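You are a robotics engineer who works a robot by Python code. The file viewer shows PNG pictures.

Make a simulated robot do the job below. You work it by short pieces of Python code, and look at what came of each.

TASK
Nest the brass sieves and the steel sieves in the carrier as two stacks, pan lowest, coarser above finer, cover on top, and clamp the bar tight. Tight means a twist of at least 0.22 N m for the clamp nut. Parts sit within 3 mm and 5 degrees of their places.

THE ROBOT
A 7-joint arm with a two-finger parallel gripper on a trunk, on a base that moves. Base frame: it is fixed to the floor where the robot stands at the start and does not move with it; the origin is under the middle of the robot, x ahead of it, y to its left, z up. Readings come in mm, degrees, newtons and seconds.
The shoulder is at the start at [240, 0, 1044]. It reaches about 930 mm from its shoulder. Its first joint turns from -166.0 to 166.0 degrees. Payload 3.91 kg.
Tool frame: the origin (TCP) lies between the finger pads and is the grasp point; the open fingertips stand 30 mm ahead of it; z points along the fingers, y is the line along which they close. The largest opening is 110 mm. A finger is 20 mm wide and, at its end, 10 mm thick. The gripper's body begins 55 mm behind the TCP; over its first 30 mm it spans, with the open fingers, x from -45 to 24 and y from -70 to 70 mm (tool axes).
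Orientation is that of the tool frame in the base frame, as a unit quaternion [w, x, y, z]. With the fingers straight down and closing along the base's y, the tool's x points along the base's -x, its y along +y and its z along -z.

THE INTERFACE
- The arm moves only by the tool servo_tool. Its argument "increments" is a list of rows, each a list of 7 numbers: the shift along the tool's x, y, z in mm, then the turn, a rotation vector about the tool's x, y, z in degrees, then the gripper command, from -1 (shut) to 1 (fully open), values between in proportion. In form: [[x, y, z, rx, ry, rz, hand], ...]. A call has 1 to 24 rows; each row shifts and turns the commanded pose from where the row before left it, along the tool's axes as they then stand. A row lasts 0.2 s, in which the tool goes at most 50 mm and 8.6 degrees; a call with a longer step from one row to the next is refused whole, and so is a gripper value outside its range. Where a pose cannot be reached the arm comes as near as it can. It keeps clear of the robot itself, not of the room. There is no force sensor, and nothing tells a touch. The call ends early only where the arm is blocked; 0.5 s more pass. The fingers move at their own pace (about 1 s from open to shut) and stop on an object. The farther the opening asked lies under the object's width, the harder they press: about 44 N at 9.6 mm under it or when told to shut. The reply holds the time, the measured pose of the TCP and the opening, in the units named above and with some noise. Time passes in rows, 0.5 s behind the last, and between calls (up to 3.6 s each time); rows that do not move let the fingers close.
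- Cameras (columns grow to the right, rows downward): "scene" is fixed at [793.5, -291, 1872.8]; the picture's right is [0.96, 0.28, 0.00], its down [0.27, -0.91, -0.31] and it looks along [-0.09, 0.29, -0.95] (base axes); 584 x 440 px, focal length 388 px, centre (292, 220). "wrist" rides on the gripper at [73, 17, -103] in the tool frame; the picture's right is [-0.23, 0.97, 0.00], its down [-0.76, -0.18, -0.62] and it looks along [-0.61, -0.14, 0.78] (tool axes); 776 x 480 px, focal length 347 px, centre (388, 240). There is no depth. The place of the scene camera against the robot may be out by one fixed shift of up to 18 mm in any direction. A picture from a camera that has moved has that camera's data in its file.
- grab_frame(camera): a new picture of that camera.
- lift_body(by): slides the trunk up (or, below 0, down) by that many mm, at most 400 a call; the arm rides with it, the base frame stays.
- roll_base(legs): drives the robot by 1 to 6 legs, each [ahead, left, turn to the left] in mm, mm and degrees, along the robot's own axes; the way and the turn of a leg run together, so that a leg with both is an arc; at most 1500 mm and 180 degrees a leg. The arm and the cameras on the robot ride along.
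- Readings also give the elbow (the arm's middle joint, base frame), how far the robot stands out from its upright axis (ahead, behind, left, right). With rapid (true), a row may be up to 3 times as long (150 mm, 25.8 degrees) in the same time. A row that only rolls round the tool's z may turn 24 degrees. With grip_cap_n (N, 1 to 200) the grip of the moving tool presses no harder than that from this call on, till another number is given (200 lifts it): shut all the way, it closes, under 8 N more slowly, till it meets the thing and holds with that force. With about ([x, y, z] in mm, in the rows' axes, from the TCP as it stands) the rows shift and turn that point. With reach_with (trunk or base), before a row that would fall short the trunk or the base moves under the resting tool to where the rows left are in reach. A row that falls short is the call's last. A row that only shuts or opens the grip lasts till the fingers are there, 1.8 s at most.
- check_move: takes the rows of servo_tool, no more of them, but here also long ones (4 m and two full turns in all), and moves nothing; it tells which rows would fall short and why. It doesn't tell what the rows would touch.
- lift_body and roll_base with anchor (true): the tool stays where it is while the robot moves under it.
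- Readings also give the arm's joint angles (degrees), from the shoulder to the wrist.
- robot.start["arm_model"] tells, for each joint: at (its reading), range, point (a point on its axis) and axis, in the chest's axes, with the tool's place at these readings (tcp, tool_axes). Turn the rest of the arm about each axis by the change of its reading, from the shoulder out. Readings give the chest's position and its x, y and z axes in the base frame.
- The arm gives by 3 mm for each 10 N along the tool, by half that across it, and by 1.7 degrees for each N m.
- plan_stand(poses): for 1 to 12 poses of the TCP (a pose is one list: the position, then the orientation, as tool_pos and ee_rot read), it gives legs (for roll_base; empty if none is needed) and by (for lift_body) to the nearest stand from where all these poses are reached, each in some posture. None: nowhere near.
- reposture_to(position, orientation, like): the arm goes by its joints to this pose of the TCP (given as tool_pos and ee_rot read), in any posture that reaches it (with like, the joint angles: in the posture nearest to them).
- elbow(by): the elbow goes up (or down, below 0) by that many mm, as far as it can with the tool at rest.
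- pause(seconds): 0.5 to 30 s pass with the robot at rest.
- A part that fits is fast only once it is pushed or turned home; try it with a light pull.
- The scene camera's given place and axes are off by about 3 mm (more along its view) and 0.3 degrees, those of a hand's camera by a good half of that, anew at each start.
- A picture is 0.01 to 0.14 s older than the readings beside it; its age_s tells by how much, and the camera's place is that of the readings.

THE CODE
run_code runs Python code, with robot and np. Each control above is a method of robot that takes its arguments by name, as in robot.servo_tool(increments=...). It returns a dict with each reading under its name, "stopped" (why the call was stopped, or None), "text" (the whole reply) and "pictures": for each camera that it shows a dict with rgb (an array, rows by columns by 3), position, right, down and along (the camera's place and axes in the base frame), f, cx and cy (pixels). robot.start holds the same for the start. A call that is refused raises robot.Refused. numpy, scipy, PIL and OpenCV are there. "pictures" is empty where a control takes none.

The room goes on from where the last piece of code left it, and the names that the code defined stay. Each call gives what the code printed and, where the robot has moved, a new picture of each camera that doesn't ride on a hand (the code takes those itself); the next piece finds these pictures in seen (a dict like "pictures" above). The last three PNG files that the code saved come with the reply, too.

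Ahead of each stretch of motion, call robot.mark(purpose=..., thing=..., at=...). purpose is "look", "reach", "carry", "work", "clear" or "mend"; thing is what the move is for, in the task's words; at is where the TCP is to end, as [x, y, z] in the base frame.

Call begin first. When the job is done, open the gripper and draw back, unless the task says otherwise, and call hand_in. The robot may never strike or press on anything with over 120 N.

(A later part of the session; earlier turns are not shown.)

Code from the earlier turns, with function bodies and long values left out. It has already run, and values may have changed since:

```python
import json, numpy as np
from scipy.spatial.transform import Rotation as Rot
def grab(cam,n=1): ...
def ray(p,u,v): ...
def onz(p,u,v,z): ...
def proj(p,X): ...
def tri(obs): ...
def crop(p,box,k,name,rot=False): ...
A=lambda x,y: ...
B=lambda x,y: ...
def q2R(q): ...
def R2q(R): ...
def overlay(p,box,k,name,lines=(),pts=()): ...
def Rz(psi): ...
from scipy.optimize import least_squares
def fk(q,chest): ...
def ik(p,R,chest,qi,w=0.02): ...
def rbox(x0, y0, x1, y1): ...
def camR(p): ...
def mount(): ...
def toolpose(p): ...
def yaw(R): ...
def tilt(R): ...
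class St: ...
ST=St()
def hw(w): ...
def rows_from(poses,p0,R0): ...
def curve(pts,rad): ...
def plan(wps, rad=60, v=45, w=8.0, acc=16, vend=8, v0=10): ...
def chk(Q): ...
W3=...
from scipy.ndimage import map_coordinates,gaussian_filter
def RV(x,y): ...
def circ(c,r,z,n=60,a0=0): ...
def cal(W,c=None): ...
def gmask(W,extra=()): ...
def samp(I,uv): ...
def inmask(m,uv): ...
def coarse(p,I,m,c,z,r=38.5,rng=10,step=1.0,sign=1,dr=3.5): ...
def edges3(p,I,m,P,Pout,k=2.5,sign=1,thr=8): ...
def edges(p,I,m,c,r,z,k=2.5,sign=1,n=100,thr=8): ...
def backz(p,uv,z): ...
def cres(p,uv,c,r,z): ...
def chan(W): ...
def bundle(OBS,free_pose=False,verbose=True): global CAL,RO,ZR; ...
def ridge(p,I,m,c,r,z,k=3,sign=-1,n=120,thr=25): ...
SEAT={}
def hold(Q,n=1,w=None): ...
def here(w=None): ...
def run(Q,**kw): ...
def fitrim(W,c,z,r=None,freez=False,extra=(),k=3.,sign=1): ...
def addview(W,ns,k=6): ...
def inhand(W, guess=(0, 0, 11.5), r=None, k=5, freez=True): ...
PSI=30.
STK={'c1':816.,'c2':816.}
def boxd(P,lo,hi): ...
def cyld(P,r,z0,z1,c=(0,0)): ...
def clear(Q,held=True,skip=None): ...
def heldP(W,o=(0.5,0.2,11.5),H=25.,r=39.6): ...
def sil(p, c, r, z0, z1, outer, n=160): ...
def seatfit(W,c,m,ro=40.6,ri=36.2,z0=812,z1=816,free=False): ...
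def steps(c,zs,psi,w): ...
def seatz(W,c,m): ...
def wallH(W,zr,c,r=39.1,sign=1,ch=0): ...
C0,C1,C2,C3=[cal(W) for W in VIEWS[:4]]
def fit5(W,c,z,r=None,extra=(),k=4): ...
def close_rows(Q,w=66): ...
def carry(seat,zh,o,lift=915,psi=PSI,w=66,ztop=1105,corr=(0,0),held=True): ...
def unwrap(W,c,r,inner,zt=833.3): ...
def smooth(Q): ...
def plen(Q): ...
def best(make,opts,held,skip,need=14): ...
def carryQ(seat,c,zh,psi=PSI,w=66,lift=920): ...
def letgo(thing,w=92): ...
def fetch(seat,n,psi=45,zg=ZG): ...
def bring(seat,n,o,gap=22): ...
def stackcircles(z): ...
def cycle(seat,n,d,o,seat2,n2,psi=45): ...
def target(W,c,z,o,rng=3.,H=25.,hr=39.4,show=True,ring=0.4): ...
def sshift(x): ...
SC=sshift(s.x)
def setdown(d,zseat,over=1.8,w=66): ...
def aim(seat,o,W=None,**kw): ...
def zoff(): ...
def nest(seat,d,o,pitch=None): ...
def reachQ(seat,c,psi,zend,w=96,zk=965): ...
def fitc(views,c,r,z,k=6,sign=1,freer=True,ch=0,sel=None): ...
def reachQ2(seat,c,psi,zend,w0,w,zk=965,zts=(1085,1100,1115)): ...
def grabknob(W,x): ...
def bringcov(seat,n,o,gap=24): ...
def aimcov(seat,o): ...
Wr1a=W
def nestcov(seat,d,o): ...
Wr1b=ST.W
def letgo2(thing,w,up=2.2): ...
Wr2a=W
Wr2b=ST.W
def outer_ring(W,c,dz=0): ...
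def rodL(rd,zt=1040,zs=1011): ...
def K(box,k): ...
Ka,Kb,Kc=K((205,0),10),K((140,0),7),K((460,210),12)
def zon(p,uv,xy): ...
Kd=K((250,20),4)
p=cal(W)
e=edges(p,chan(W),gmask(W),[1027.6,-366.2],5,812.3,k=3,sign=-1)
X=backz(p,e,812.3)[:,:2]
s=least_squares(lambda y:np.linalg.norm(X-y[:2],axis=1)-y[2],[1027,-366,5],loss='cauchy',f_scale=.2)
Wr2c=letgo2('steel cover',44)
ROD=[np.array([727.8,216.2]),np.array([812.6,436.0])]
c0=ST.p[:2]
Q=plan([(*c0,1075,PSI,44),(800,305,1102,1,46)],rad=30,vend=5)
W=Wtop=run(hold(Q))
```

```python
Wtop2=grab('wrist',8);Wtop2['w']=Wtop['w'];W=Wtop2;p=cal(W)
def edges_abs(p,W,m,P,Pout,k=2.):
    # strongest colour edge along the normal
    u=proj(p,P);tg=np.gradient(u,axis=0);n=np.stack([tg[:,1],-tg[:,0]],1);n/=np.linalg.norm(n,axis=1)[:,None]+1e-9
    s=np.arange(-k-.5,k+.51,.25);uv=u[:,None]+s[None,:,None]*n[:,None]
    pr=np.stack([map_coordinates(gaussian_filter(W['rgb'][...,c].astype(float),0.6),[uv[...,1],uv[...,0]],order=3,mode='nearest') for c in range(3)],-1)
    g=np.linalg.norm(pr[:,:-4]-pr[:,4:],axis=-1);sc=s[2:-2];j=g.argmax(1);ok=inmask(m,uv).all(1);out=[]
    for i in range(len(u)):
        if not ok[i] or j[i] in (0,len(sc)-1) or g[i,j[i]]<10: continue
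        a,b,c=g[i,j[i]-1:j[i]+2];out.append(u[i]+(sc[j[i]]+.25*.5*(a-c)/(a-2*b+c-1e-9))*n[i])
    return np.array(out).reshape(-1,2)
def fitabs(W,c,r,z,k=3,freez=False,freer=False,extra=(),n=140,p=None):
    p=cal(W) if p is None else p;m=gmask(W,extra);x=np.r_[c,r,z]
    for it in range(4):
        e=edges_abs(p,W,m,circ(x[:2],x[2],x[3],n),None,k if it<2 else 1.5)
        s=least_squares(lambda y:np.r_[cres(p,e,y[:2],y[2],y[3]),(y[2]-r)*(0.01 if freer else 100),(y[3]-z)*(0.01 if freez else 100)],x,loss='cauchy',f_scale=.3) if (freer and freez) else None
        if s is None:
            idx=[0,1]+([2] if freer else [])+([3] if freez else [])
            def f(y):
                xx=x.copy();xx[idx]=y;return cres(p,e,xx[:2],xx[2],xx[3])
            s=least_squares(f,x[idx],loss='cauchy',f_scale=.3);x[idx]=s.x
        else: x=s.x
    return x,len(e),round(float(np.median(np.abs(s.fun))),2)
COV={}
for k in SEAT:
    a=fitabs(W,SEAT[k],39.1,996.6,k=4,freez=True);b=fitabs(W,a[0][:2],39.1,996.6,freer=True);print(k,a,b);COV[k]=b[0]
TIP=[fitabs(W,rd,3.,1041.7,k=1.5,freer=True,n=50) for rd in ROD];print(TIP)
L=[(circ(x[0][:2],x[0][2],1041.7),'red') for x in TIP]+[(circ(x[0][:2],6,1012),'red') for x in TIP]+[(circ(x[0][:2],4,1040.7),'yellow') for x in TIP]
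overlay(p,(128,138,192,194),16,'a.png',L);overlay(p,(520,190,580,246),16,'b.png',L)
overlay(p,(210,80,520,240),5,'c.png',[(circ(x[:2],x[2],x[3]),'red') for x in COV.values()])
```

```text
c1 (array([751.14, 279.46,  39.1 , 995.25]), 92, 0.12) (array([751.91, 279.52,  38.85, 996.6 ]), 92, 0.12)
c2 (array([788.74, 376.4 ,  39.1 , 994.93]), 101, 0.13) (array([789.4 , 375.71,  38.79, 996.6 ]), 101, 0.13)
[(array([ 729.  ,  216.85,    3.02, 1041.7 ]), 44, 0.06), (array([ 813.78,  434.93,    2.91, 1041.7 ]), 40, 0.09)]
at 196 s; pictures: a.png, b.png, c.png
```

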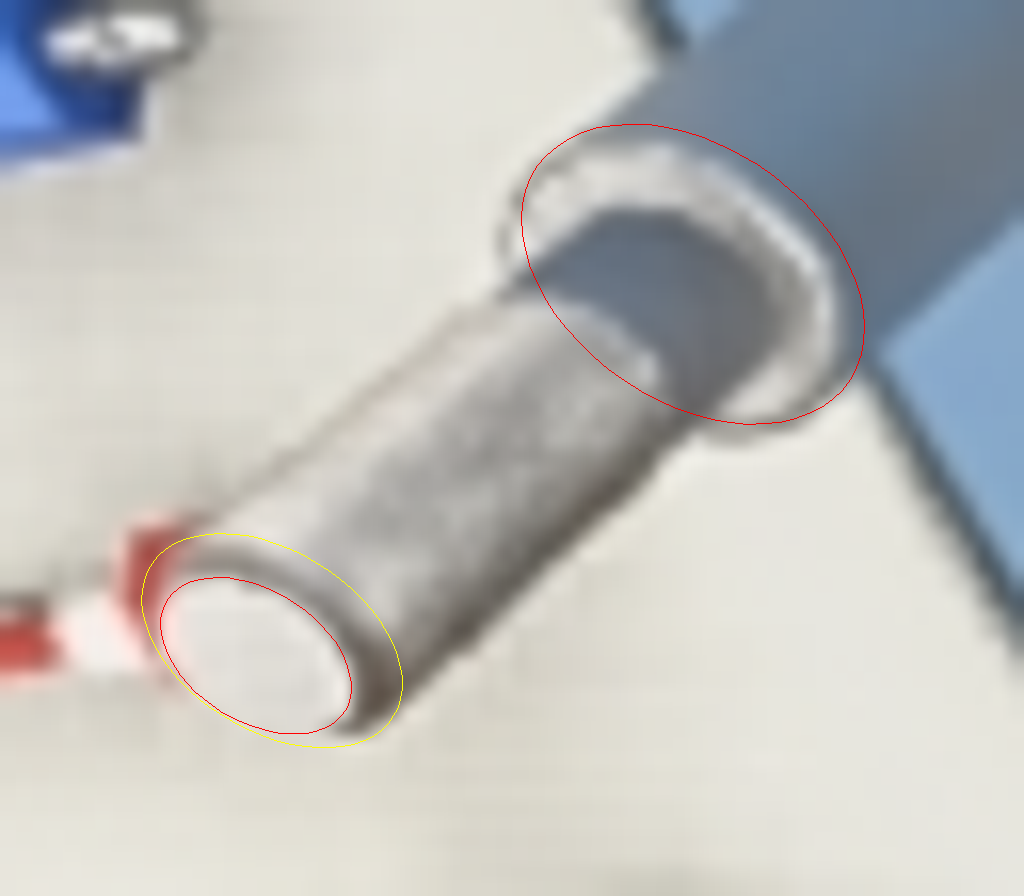

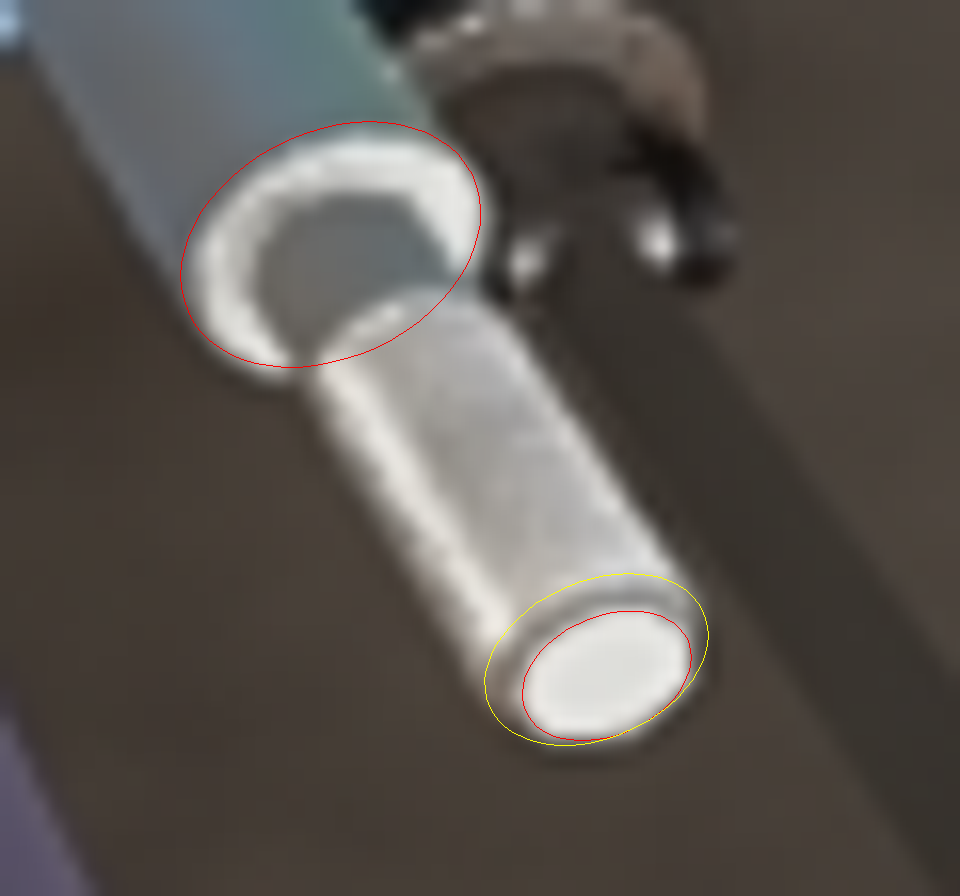

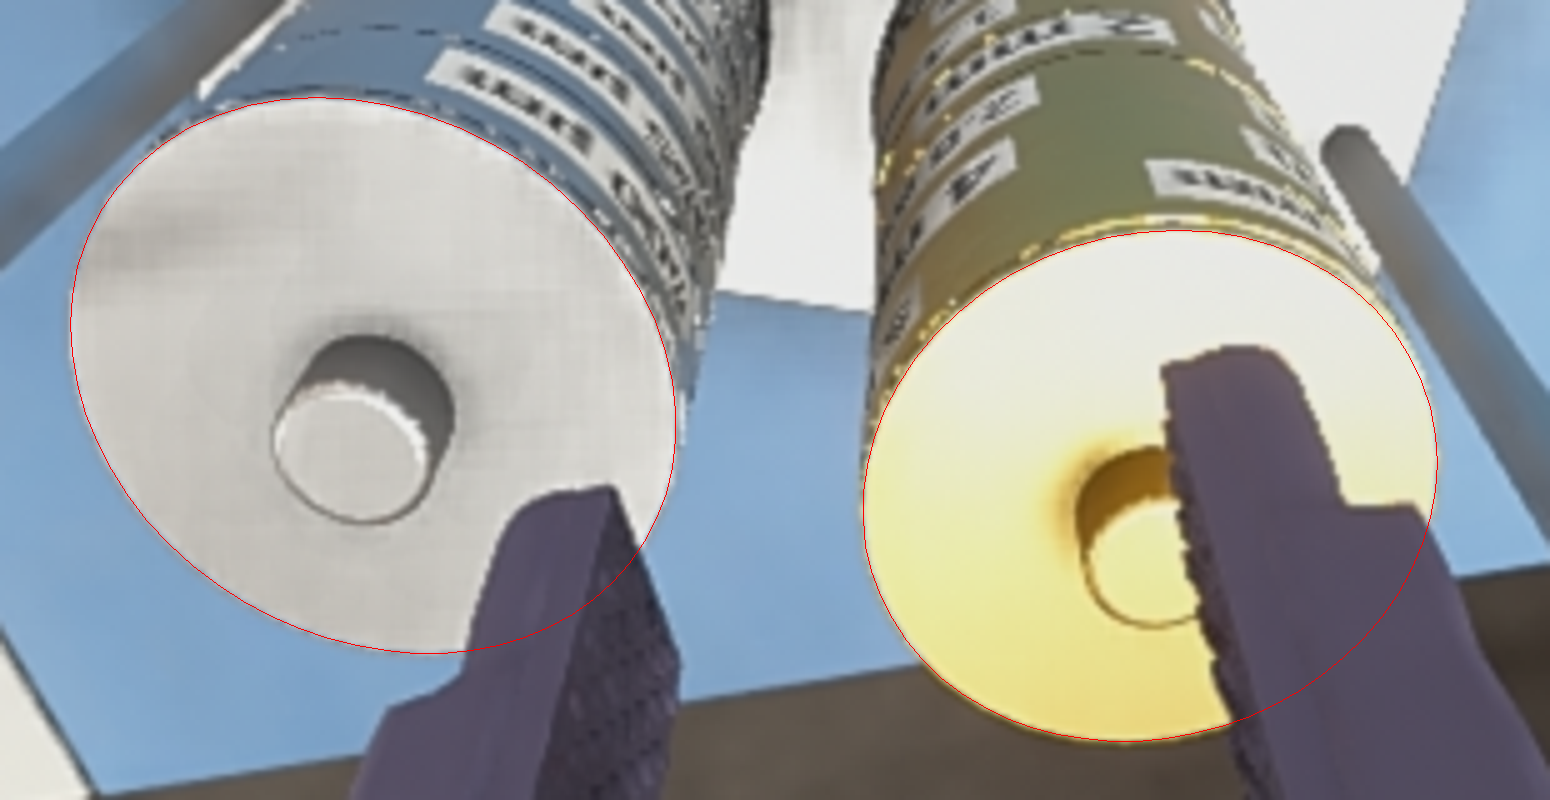

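```python
for k in SEAT: COV[k]=fitabs(W,COV[k][:2],39.1,995.15)[0]
for zt in (1040.,1040.3,1040.6):
    T=[fitabs(W,x[0][:2],3.,zt,k=1.5,freer=True,n=50)[0][:2] for x in TIP];v=T[1]-T[0];print(zt,T,np.linalg.norm(v),np.degrees(np.arctan2(v[1],v[0])),(T[0]+T[1])/2-(COV['c1'][:2]+COV['c2'][:2])/2)
v=COV['c2'][:2]-COV['c1'][:2];print(COV,np.linalg.norm(v),np.degrees(np.arctan2(v[1],v[0])))
Q=plan([(830,150,1100,0.5,48),(909.7,-367,1010,0.5,48),(909.7,-367,955,0.5,48)],rad=[80,50],v=48,vend=5,acc=14);cl=clear(Q,held=False);print(len(Q),cl,chk(Q));assert cl[0]>15
W=Wb1=run(hold(Q));p=cal(W)
overlay(p,(0,0,776,330),2,'a.png',[(circ([791.7,-368.1],4.6,812.3),'yellow'),(circ([933.5,-309.5],4,824.5),'yellow'),(circ([1013.5,-320.3],4,824.5),'yellow')])
```

```text
1040.0 [array([727.53, 216.11]), array([812.67, 434.81])] 234.69035672863612 68.72997055404133 [ 0.16 -2.43]
1040.3 [array([727.79, 216.24]), array([813.28, 436.16])] 235.9555522752991 68.75778190599613 [ 0.6  -1.69]
1040.6 [array([728.05, 216.37]), array([813.39, 435.9 ])] 235.53090545660885 68.75778707038943 [ 0.78 -1.75]
{'c1': array([751.1 , 279.47,  39.1 , 995.15]), 'c2': array([788.79, 376.31,  39.1 , 995.15])} 103.9109242734914 68.73394395484037
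19 (np.float64(72.7), 'f1', array([ 807.,  271., 1102.])) every row is in reach
cmd [ 909.7 -367.   955. ] 0.5 is [ 908.7  -367.76  957.39] 0.66 tilt [-0.01 -0.16] w 48.3 q [-6.4, 99.8, 100.0, 80.7, 78.8, 81.8, -73.5] elbow [771.5, -37.0, 1204.7] chest z 1151.8 t 199.9
at 200 s; pictures: scene, a.png
```

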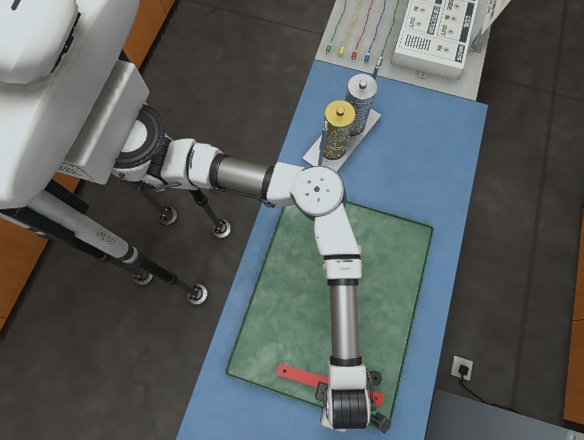

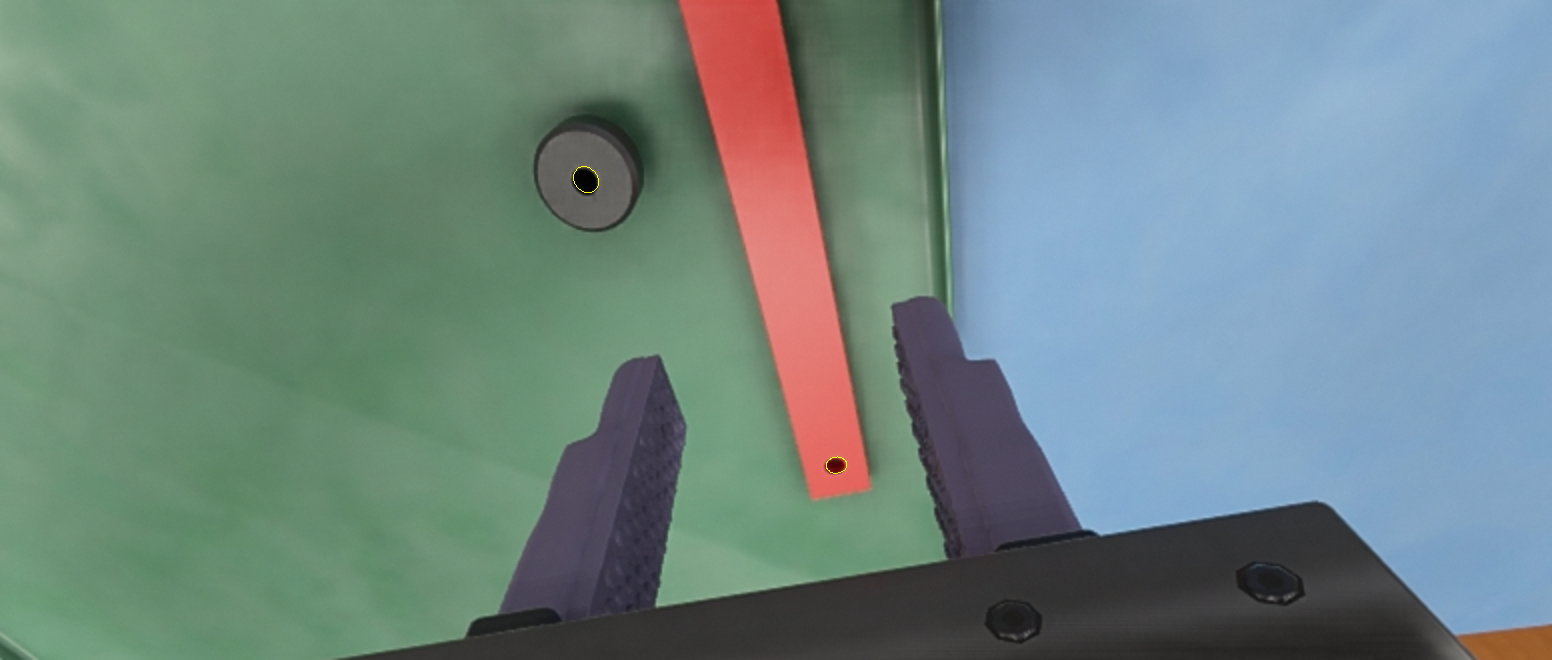

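```python
Wb1=grab('wrist',8);Wb1['w']=48.3;W=Wb1;p=cal(W);t,Rt=toolpose(W);print(t,ST.r['tool_pos'],ST.p)
def baredges(W,c,ang,z,hw_=15,xs=(-110,55),k=4,p=None):
    p=cal(W) if p is None else p;m=gmask(W);x=np.array([0.,ang,hw_]);c=np.array(c,float)
    red=W['rgb'][...,0].astype(float);red=gaussian_filter(red,0.6)
    for it in range(3):
        a=np.radians(x[1]);e1=np.array([np.cos(a),np.sin(a),0]);e2=np.array([-np.sin(a),np.cos(a),0]);E=[]
        for sg in (1,-1):
            P=np.r_[c,z]+np.linspace(*xs,80)[:,None]*e1+(x[0]+sg*x[2])*e2
            e=edges_abs(p,W,m,P,None,k if it==0 else 2);E.append(backz(p,e,z)[:,:2]-c)
        def f(y):
            a=np.radians(y[1]);n=np.array([-np.sin(a),np.cos(a)]);return np.r_[E[0]@n-y[0]-y[2],E[1]@n-y[0]+y[2]]
        s=least_squares(f,x,loss='cauchy',f_scale=.15);x=s.x
    return x,[len(e) for e in E],round(float(np.median(np.abs(s.fun))),2)
print('bar',baredges(W,[909.7,-367],0.45,812.3))
h1=fitabs(W,[791.7,-368.1],4.6,812.3,k=2,freer=True,n=60);print('h1',h1)
n1=fitabs(W,[933.5,-309.5],4.2,824.5,k=2,freer=True,n=60);print('nut hole',n1)
print('nut top',fitabs(W,n1[0][:2],15.5,824.5,k=1.5,freer=True))
# scene camera
def cen(p,c,z,r,dark,ch):
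    uv=proj(p,np.r_[c,z]);I=p['rgb'][...,ch].astype(float);yy,xx=np.mgrid[:I.shape[0],:I.shape[1]]
    for it in range(5):
        d=np.hypot(xx-uv[0],yy-uv[1]);bg=np.median(I[(d>r)&(d<r+1.2)]);w=np.clip(bg-I,0,None)*np.clip(r+.5-d,0,1);uv=np.array([(w*xx).sum(),(w*yy).sum()])/w.sum()
    return onz(p,*uv,z)
print(cen(SC,[791.7,-368.1],812.3,3,1,0),cen(SC,[1027.5,-366.3],812.3,3,1,0),cen(SC,[933.5,-309.5],824.5,3,1,1),cen(SC,[1013.5,-320.3],824.5,3,1,1))
print('nut1 tri',tri([(p,*proj(p,np.r_[n1[0][:2],824.5])),(SC,*proj(SC,cen(SC,[933.5,-309.5],824.5,3,1,1)))]))
overlay(p,(255,45,335,125),12,'a.png',[(circ(n1[0][:2],r,z),'yellow') for r,z in [(n1[0][2],824.5),(15.5,824.5),(17.5,822.5),(17.5,808.5)]])
```

```text
[ 908.7  -367.76  957.39] [909.7, -367.3, 957.5] [ 909.7 -367.   955. ]
bar (array([ 0.57,  0.39, 13.93]), [80, 79], 0.09)
h1 (array([ 791.25, -367.27,    4.45,  812.3 ]), 60, 0.05)
nut hole (array([ 933.  , -308.84,    4.12,  824.5 ]), 60, 0.06)
nut top (array([ 932.46, -308.46,   15.55,  824.5 ]), 133, 0.24)
[ 791.65 -368.32  812.3 ] [1028.12 -366.38  812.3 ] [ 935.62 -309.44  824.5 ] [1014.84 -320.71  824.5 ]
nut1 tri (array([ 934.48, -309.95,  829.57]), [array([-1. , -0.5]), array([-0.2,  0.2])])
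at 200 s; pictures: a.png
```

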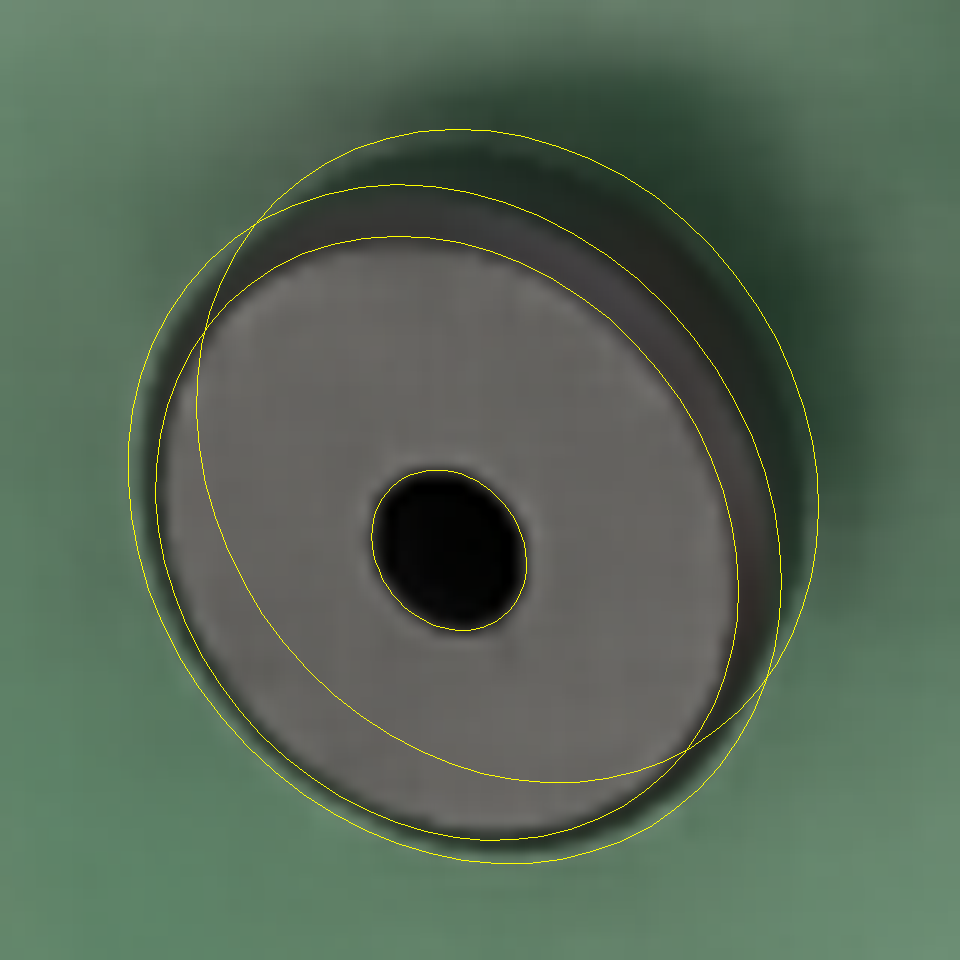

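```python
c=ST.p[:2]+[0.4,1.2];z=ST.p[2]-123.2
Q=plan([(*c,z+40,0.25,42),(*c,z,0.25,42)],rad=20,vend=4,acc=12)
W=Wb2=run(hold(Q));p=cal(W);t,Rt=toolpose(W)
b=baredges(W,[909.25,-366.46],0.39,812.3,xs=(-45,55),k=6);print(b)
n=fitabs(W,[933,-308.84],4.2,824.5,k=5,freer=True,n=60);print(n)
overlay(p,(0,0,776,330),2,'a.png',[(circ(n[0][:2],n[0][2],824.5),'yellow')])
```

```text
cmd [ 910.1 -365.8  831.8] 0.25 is [ 910.41 -365.86  833.39] 0.4 tilt [ 0.08 -0.18] w 42.3 q [-4.5, 90.3, 107.6, 77.8, 86.0, 72.9, -73.2] elbow [774.9, -46.0, 1143.4] chest z 1151.8 t 201.6
(array([-0.5 ,  0.41, 13.99]), [80, 80], 0.04)
(array([ 934.46, -309.79,    4.21,  824.5 ]), 60, 0.07)
at 202 s; pictures: scene, a.png
```

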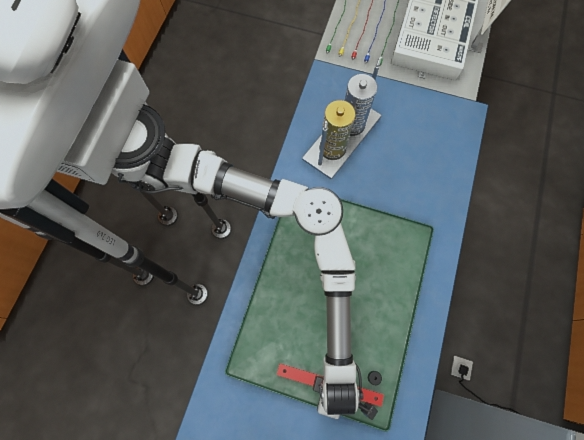

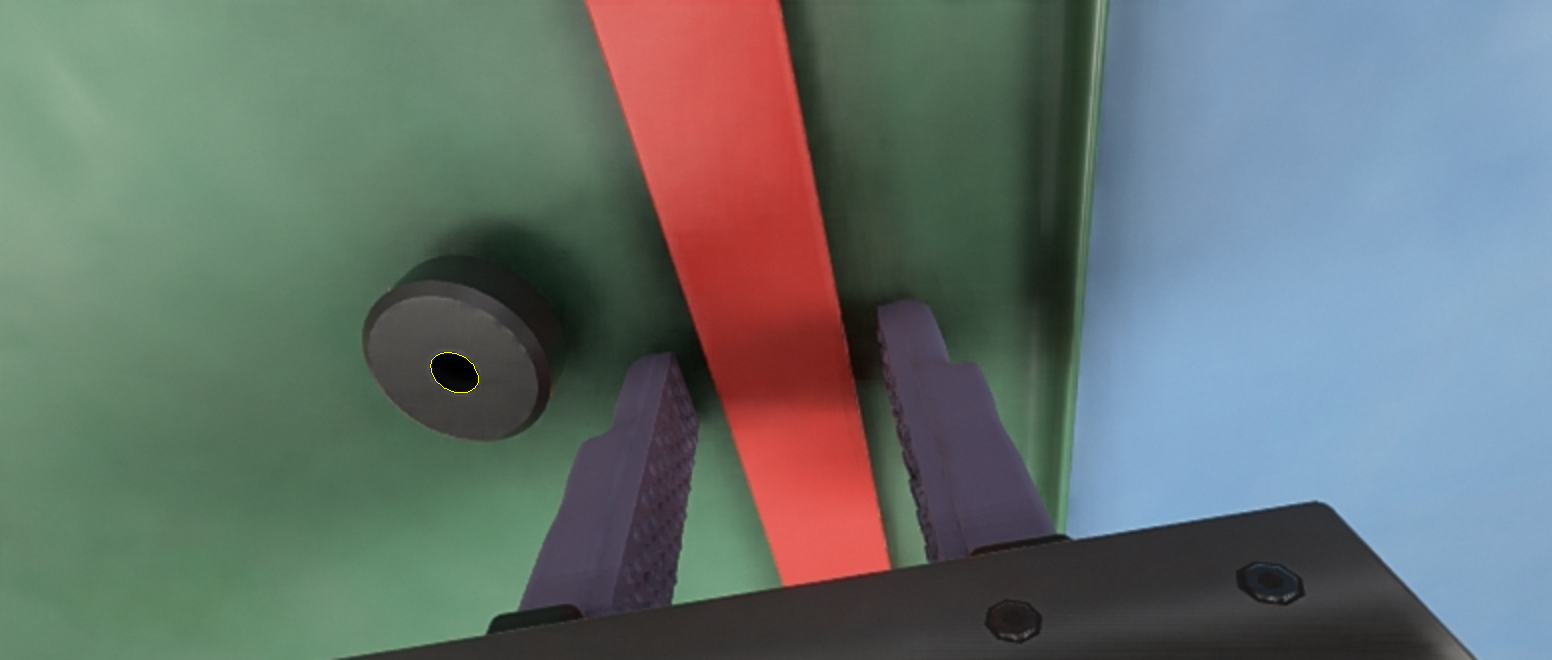

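```python
def toolcam(W):
    t,Rt=toolpose(W);p=cal(W);F=np.diag([1,-1,-1.]);q=dict(p);q['position']=F@Rt.T@(p['position']-t)
    for a in ['right','down','along']: q[a]=F@Rt.T@p[a]
    return q
def barhand(W,x0=(0,0,-21.1,0)):
    # bar in the flipped tool frame (z up): y offset, yaw, z of top, pitch
    q=toolcam(W);m=gmask(W);x=np.array(x0,float)
    def line(y,sg,s):
        return np.stack([s,y[0]+sg*14+s*np.tan(np.radians(y[1])),y[2]+s*np.tan(np.radians(y[3]))],1)
    for it in range(3):
        E=[edges_abs(q,W,m,line(x,sg,np.linspace(-62,60,120)),None,4 if it==0 else 2) for sg in (1,-1)]
        def f(y):
            r=[]
            for e,sg in zip(E,(1,-1)):
                a,b=proj(q,line(y,sg,np.array([-50,50.])));n=np.array([b[1]-a[1],a[0]-b[0]]);r.append((e-a)@n/np.linalg.norm(n))
            return np.concatenate(r)
        s=least_squares(f,x,loss='cauchy',f_scale=.3);x=s.x
    return x,[len(e) for e in E],round(float(np.median(np.abs(s.fun))),2)
print(barhand(Wb2,(-1,0,-21.1,0)))
W=Wb3=run(here(14));print(barhand(W))
print(fitabs(W,[934.46,-309.79],4.2,823.5,k=4,freer=True,n=60),ST.t)
print([fitabs(w,[24,57],4.2,-10.,k=6,freer=True,n=60,p=toolcam(w)) for w in (Wb2,Wb3)])
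crop(W,(150,0,630,300),2.5,'a.png')
```

```text
(array([ -1.11,   0.09, -21.25,  -0.86]), [104, 106], 0.13)
cmd [ 910.1 -365.8  831.8] 0.25 is [ 909.31 -365.26  834.06] 0.23 tilt [ 0.13 -0.37] w 27.0 q [-4.5, 90.3, 107.6, 77.8, 86.0, 72.9, -73.0] elbow [774.9, -46.0, 1143.4] chest z 1151.8 t 202.4
(array([ -0.57,   0.32, -20.5 ,  -1.27]), [64, 41], 0.11)
(array([ 931.87, -307.36,    4.3 ,  823.5 ]), 60, 0.05) [ 909.31 -365.26  834.06]
[(array([ 24.  ,  56.51,   4.25, -10.  ]), 60, 0.07), (array([ 23.09,  57.24,   4.27, -10.  ]), 60, 0.06)]
at 202 s; pictures: scene, a.png
```

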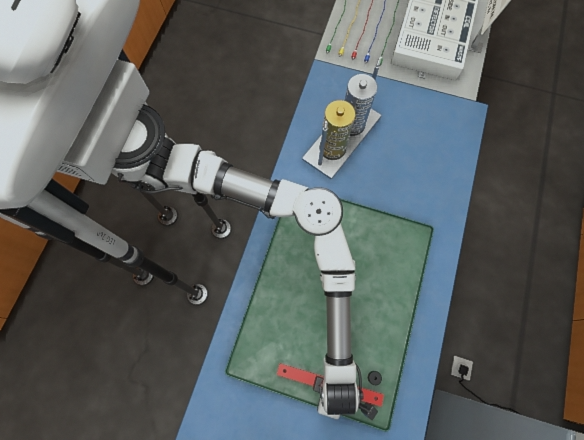

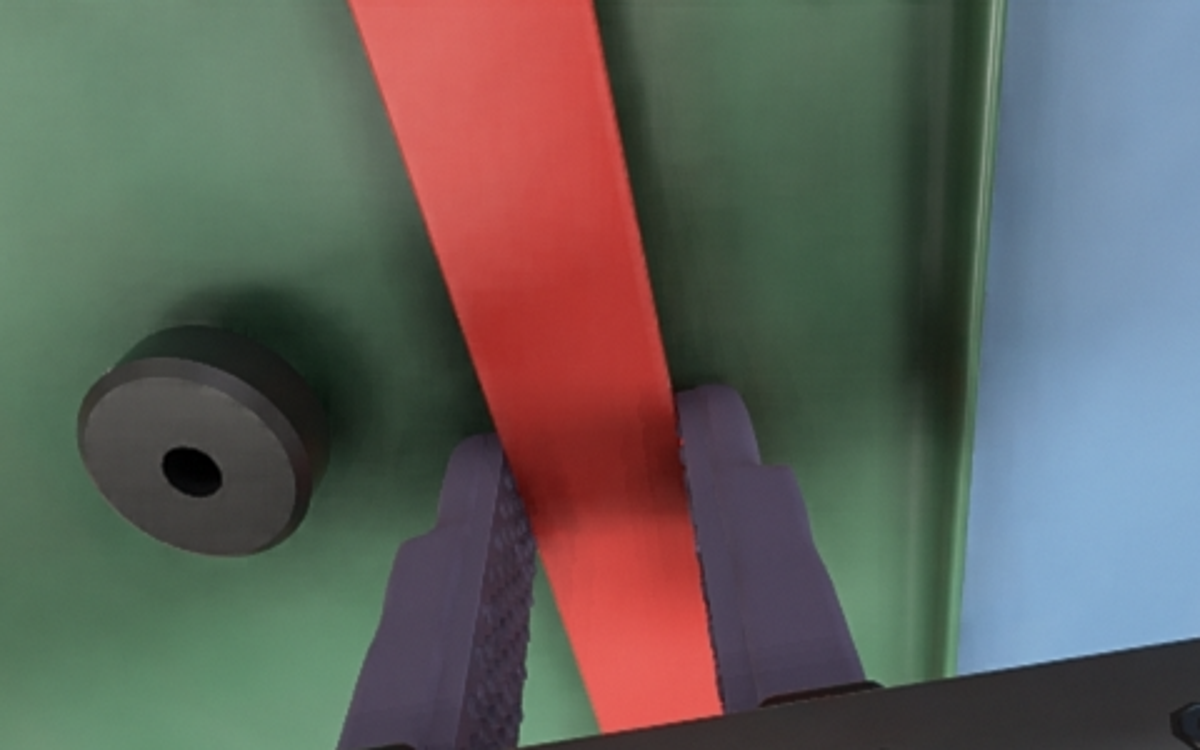

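```python
MID=np.array([770.4,326.2]);PB=68.45
ob=np.array([-0.65,0.45]);c=MID-(Rz(PB)@[ob[0],ob[1],0])[:2]+[0.3,0.3]
robot.mark(purpose='carry',thing='bar',at=[float(c[0]),float(c[1]),1043])
Q=plan([(*ST.p[:2],900,ST.psi,14),(855,-40,1105,52,14),(*c,1108,PB,14),(*c,1076,PB,14)],rad=[45,120,25],v=45,vend=4,acc=12)
# room between the bar and the rods and stacks along the way
sm=smooth(Q);mn=1e9
obs=np.array([[*rd,1042] for rd in ROD]+[[*SEAT[k],1012] for k in SEAT]+[[*rd,z] for rd in ROD for z in range(820,1042,10)])
for x in sm:
    T=(obs-x[:3]-[0,0,2.5])@Rz(x[3]);dd=boxd(T,(-140,-19,20),(140,19,31.5));
    if np.linalg.norm(x[:2]-c)>5: mn=min(mn,dd.min())
print(len(Q),mn,chk(Q));assert mn>10
W=Wb4=run(hold(Q));print(barhand(W))
overlay(cal(W),(0,0,776,330),2,'a.png',[(circ(COV[k][:2],39.1,996.6),'yellow') for k in SEAT])
S=grab('scene',6);crop(S,(300,30,420,150),9,'b.png')
```

```text
23 12.191091165434045 every row is in reach
cmd [ 770.52  327.27 1076.  ] 68.45 is [ 769.94  327.7  1079.55] 68.2 tilt [-0.   -0.21] w 27.0 q [-96.2, 104.4, 83.3, 97.0, 74.9, 94.5, -70.5] elbow [412.8, 309.3, 1245.7] chest z 1150.7 t 207.4
(array([ -0.16,  -0.  , -22.66,   0.42]), [63, 41], 0.1)
at 207 s; pictures: scene, a.png, b.png
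```

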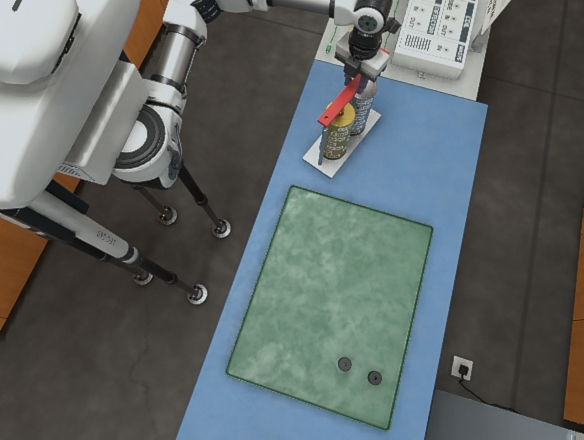

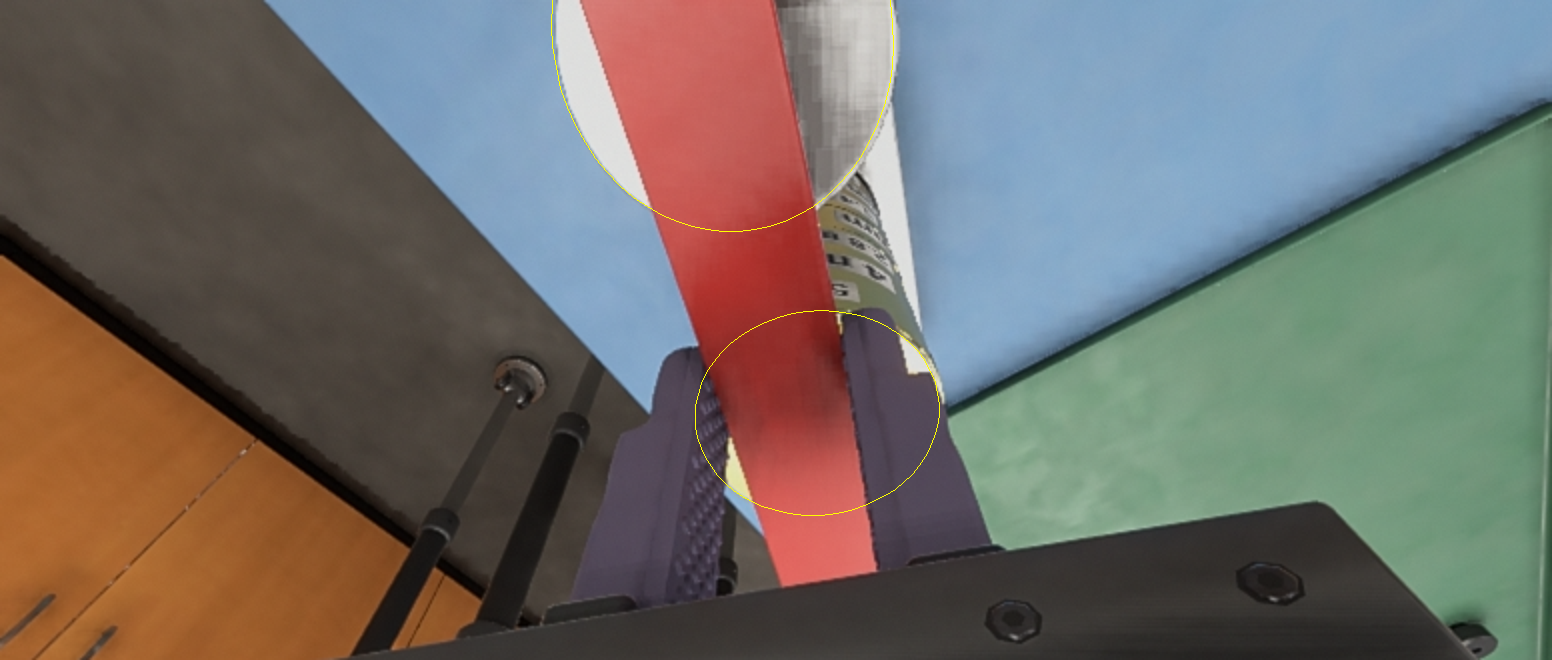

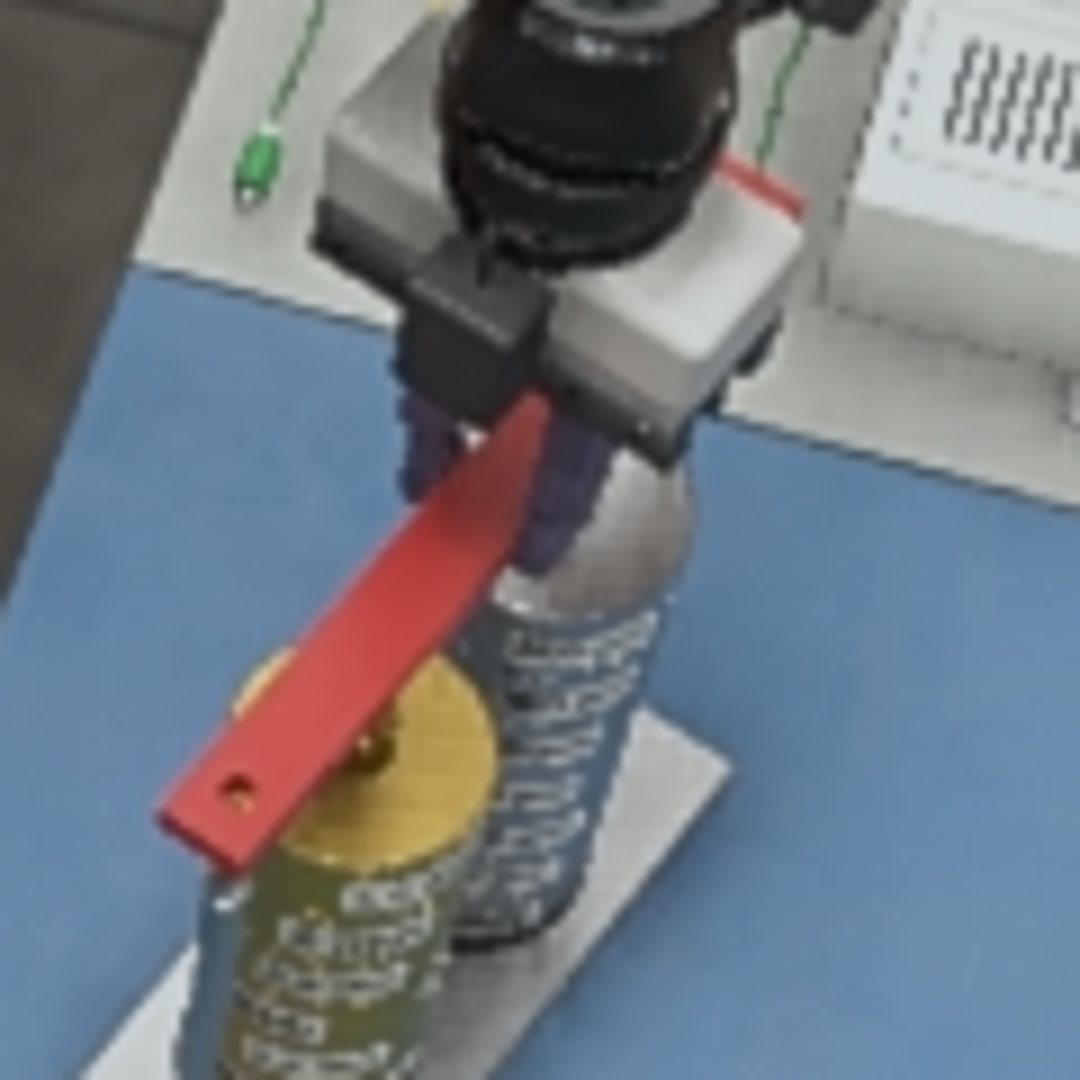

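```python
Wb4=grab('wrist',8);Wb4['w']=27.;W=Wb4;p=cal(W);t,Rt=toolpose(W);print(t,ST.r['tool_pos'],yaw(q2R(ST.r['ee_rot'])))
BARP=t+np.array([[x,y,z] for x in(-60,66) for y in (-14.5,14.5) for z in (21,32)])@Rt.T
BARP2=t+np.array([[x,y,z] for x in(-130,75) for y in (-14.5,14.5) for z in (21,32)])@Rt.T
a=fitabs(W,COV['c2'][:2]+[0.8,-0.8],39.1,996.6,k=3,extra=[BARP2],n=300);print(a);b=fitabs(W,a[0][:2],39.1,996.6,freez=True,extra=[BARP2],n=300);print(b)
for w in (Wb2,Wb3,Wb4):
    q=toolcam(w);m=gmask(w);out=[]
    for sg in (1,-1):
        P=np.stack([np.linspace(-62,60,120),np.full(120,sg*14-.6),np.full(120,-21.3)],1)
        X=backz(q,edges_abs(q,w,m,P,None,4),-21.3);s=least_squares(lambda y:X[:,1]-y[0]-X[:,0]*np.tan(np.radians(y[1])),[sg*14,0],loss='cauchy',f_scale=.1);out.append(s.x)
    print(out)
def linefit(W,A_,B_,z,k=4,n=80,extra=()):
    p=cal(W);P=np.linspace(np.r_[A_,z],np.r_[B_,z],n);X=backz(p,edges_abs(p,W,gmask(W,extra),P,None,k),z)[:,:2];c=X.mean(0)
    a0=np.arctan2(*(np.array(B_)-A_)[::-1]);s=least_squares(lambda y:(X-c)@[-np.sin(y[0]),np.cos(y[0])]-y[1],[a0,0],loss='cauchy',f_scale=.2)
    return round(np.degrees(s.x[0]),2),c+s.x[1]*np.array([-np.sin(s.x[0]),np.cos(s.x[0])]),len(X),round(float(np.median(np.abs(s.fun))),2)
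A1,B1=onz(cal(Wtop2),1015/2,117/2,812.7)[:2],onz(cal(Wtop2),495/2,25/2,812.7)[:2]
print('plate edge top view',linefit(Wtop2,A1,B1,812.7))
A2,B2=onz(p,918/2,300/2,812.7)[:2],onz(p,893/2,118/2,812.7)[:2];print(A2,B2,'now',linefit(W,A2,B2,812.7))
overlay(p,(260,0,490,210),6,'a.png',[(circ(b[0][:2],39.1,b[0][3]),'yellow'),(circ(COV['c1'][:2]+b[0][:2]-COV['c2'][:2],39.1,b[0][3]),'lime')])
crop(Wb3,(280,0,430,150),7,'b.png')
```

```text
[ 769.94  327.7  1079.55] [770.6, 328.5, 1078.0] 68.07910222712647
(array([789.17, 375.24,  39.1 , 996.6 ]), 108, 0.18)
(array([789.17, 375.24,  39.1 , 996.62]), 108, 0.18)
[array([12.91, -0.1 ]), array([-15.1 ,   0.07])]
[array([13.62,  0.03]), array([-14.55,   0.29])]
[array([13.5 ,  0.09]), array([-14.24,   0.07])]
plate edge top view (np.float64(68.8), array([821.1 , 305.42]), 80, 0.13)
[783.88 207.22] [818.09 297.08] now (np.float64(68.94), array([800.68, 252.31]), 80, 0.07)
at 207 s; pictures: a.png, b.png
```

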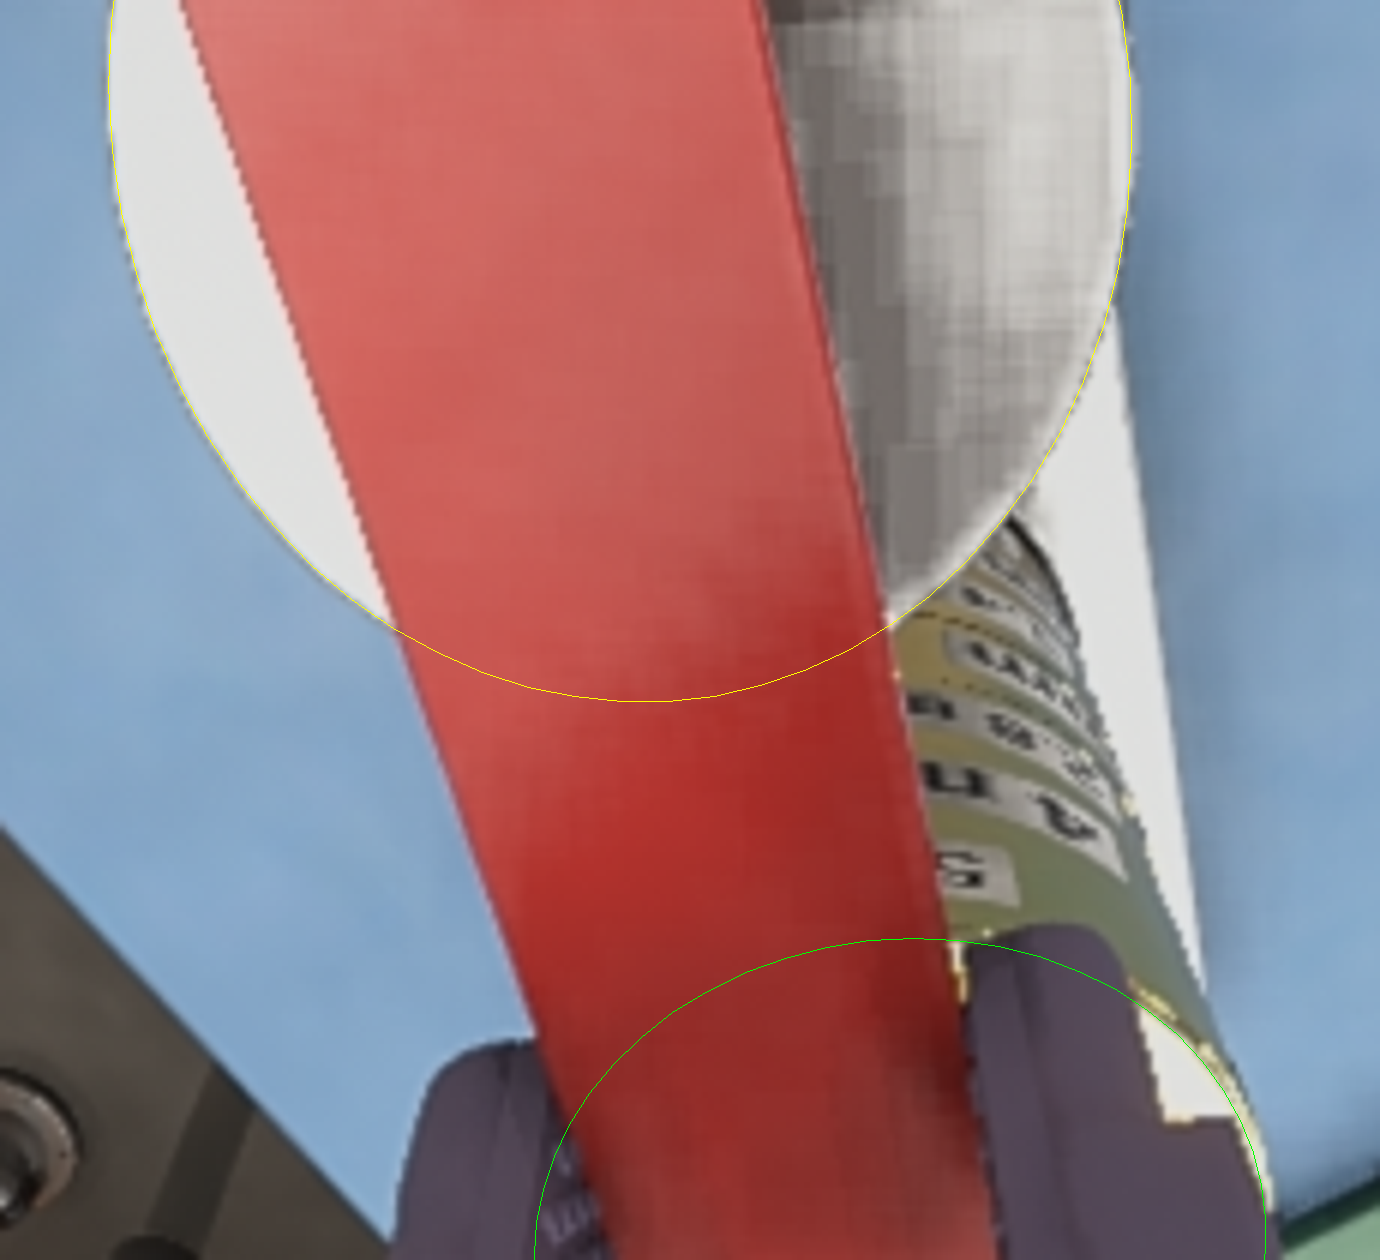

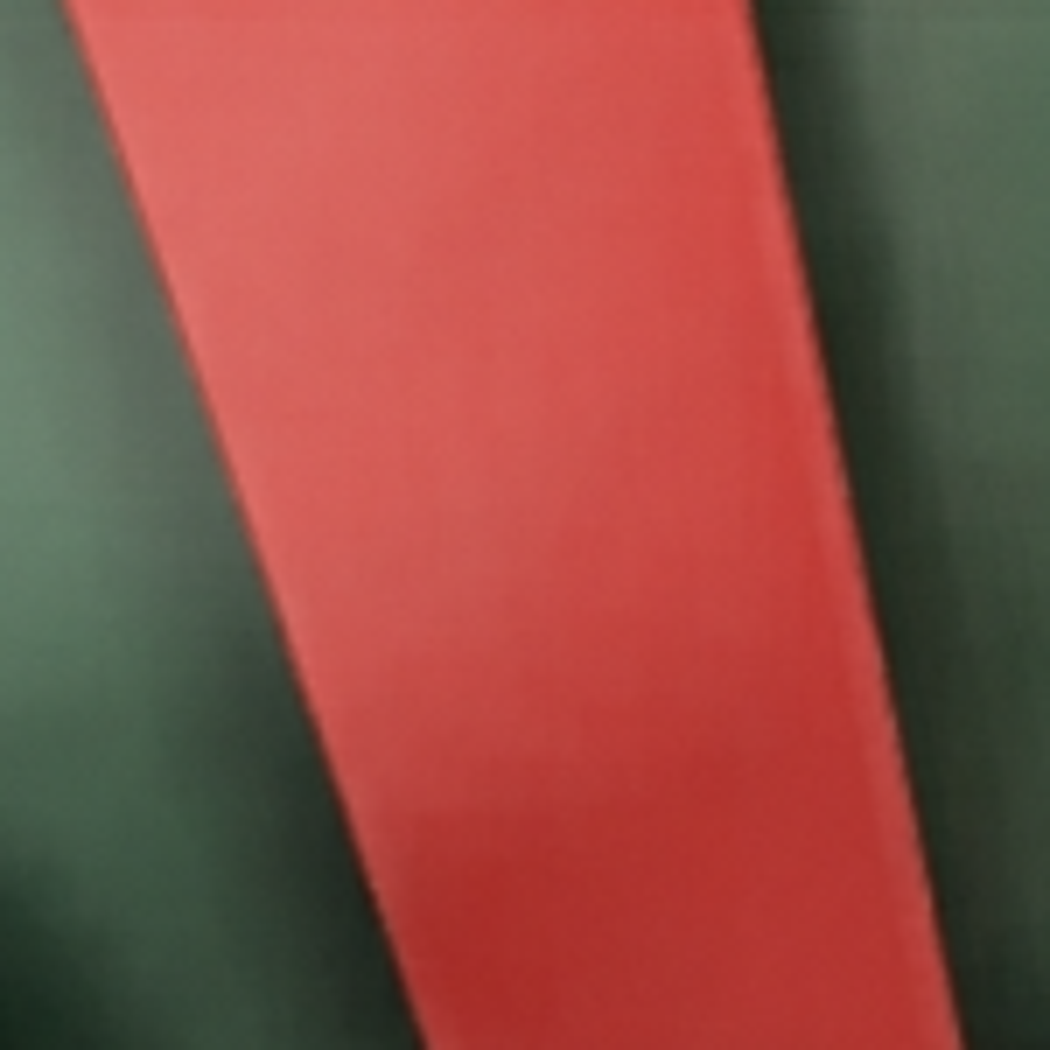

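```python
def baraim(W):
    p=cal(W);t,Rt=toolpose(W)
    BP=t+np.array([[x,y,z] for x in(-130,75) for y in (-14.5,14.5) for z in (21,32)])@Rt.T
    b=fitabs(W,COV['c2'][:2]+[0.3,-0.8],39.1,996.6,k=4,freez=True,extra=[BP],n=300)
    lf=linefit(W,[783.9,207.2],[818.1,297.1],812.7+b[0][3]-996.6,k=4,extra=[BP]);da=lf[0]-68.8
    mid=b[0][:2]+Rot.from_euler('z',da,degrees=True).apply([-18.2,-49.95,0])[:2]
    bc=t+Rt@[-0.65,0.3,31.3]
    print('cover',b,'edge',lf,'bar bottom over tips',round(bc[2]-(b[0][3]+45.15),1),'d',mid-bc[:2],'dyaw',round(68.76+da-yaw(Rt)-0.09,2),barhand(W)[0])
    return mid-bc[:2],68.76+da-yaw(Rt)-0.09
d,dy=baraim(Wb4)
c=ST.p[:2]+d;ps=ST.psi+dy
W=Wb5=run(steps(c,[ST.p[2]-2,ST.p[2]-3.8,ST.p[2]-3.8],ps,14));d,dy=baraim(W)
S=grab('scene',8);crop(S,(310,100,350,140),24,'b.png')
```

```text
cover (array([789.17, 375.24,  39.1 , 996.62]), 108, 0.18) edge (np.float64(68.94), array([800.68, 252.32]), 80, 0.07) bar bottom over tips 6.5 d [ 1.01 -1.74] dyaw 0.61 [ -0.19   0.04 -22.55   0.25]
cmd [ 771.53  325.53 1072.2 ] 69.06 is [ 770.35  324.89 1073.45] 68.9 tilt [ 0.06 -0.13] w 27.0 q [-96.1, 104.2, 83.7, 97.5, 75.1, 94.1, -71.7] elbow [413.7, 312.0, 1237.9] chest z 1150.7 t 208.1
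cover (array([788.69, 374.79,  39.1 , 994.96]), 109, 0.14) edge (np.float64(68.87), array([800.1 , 252.62]), 80, 0.08) bar bottom over tips 2.0 d [0.09 0.61] dyaw -0.16 [ -0.18  -0.   -22.6    0.42]
at 208 s; pictures: scene, b.png
```

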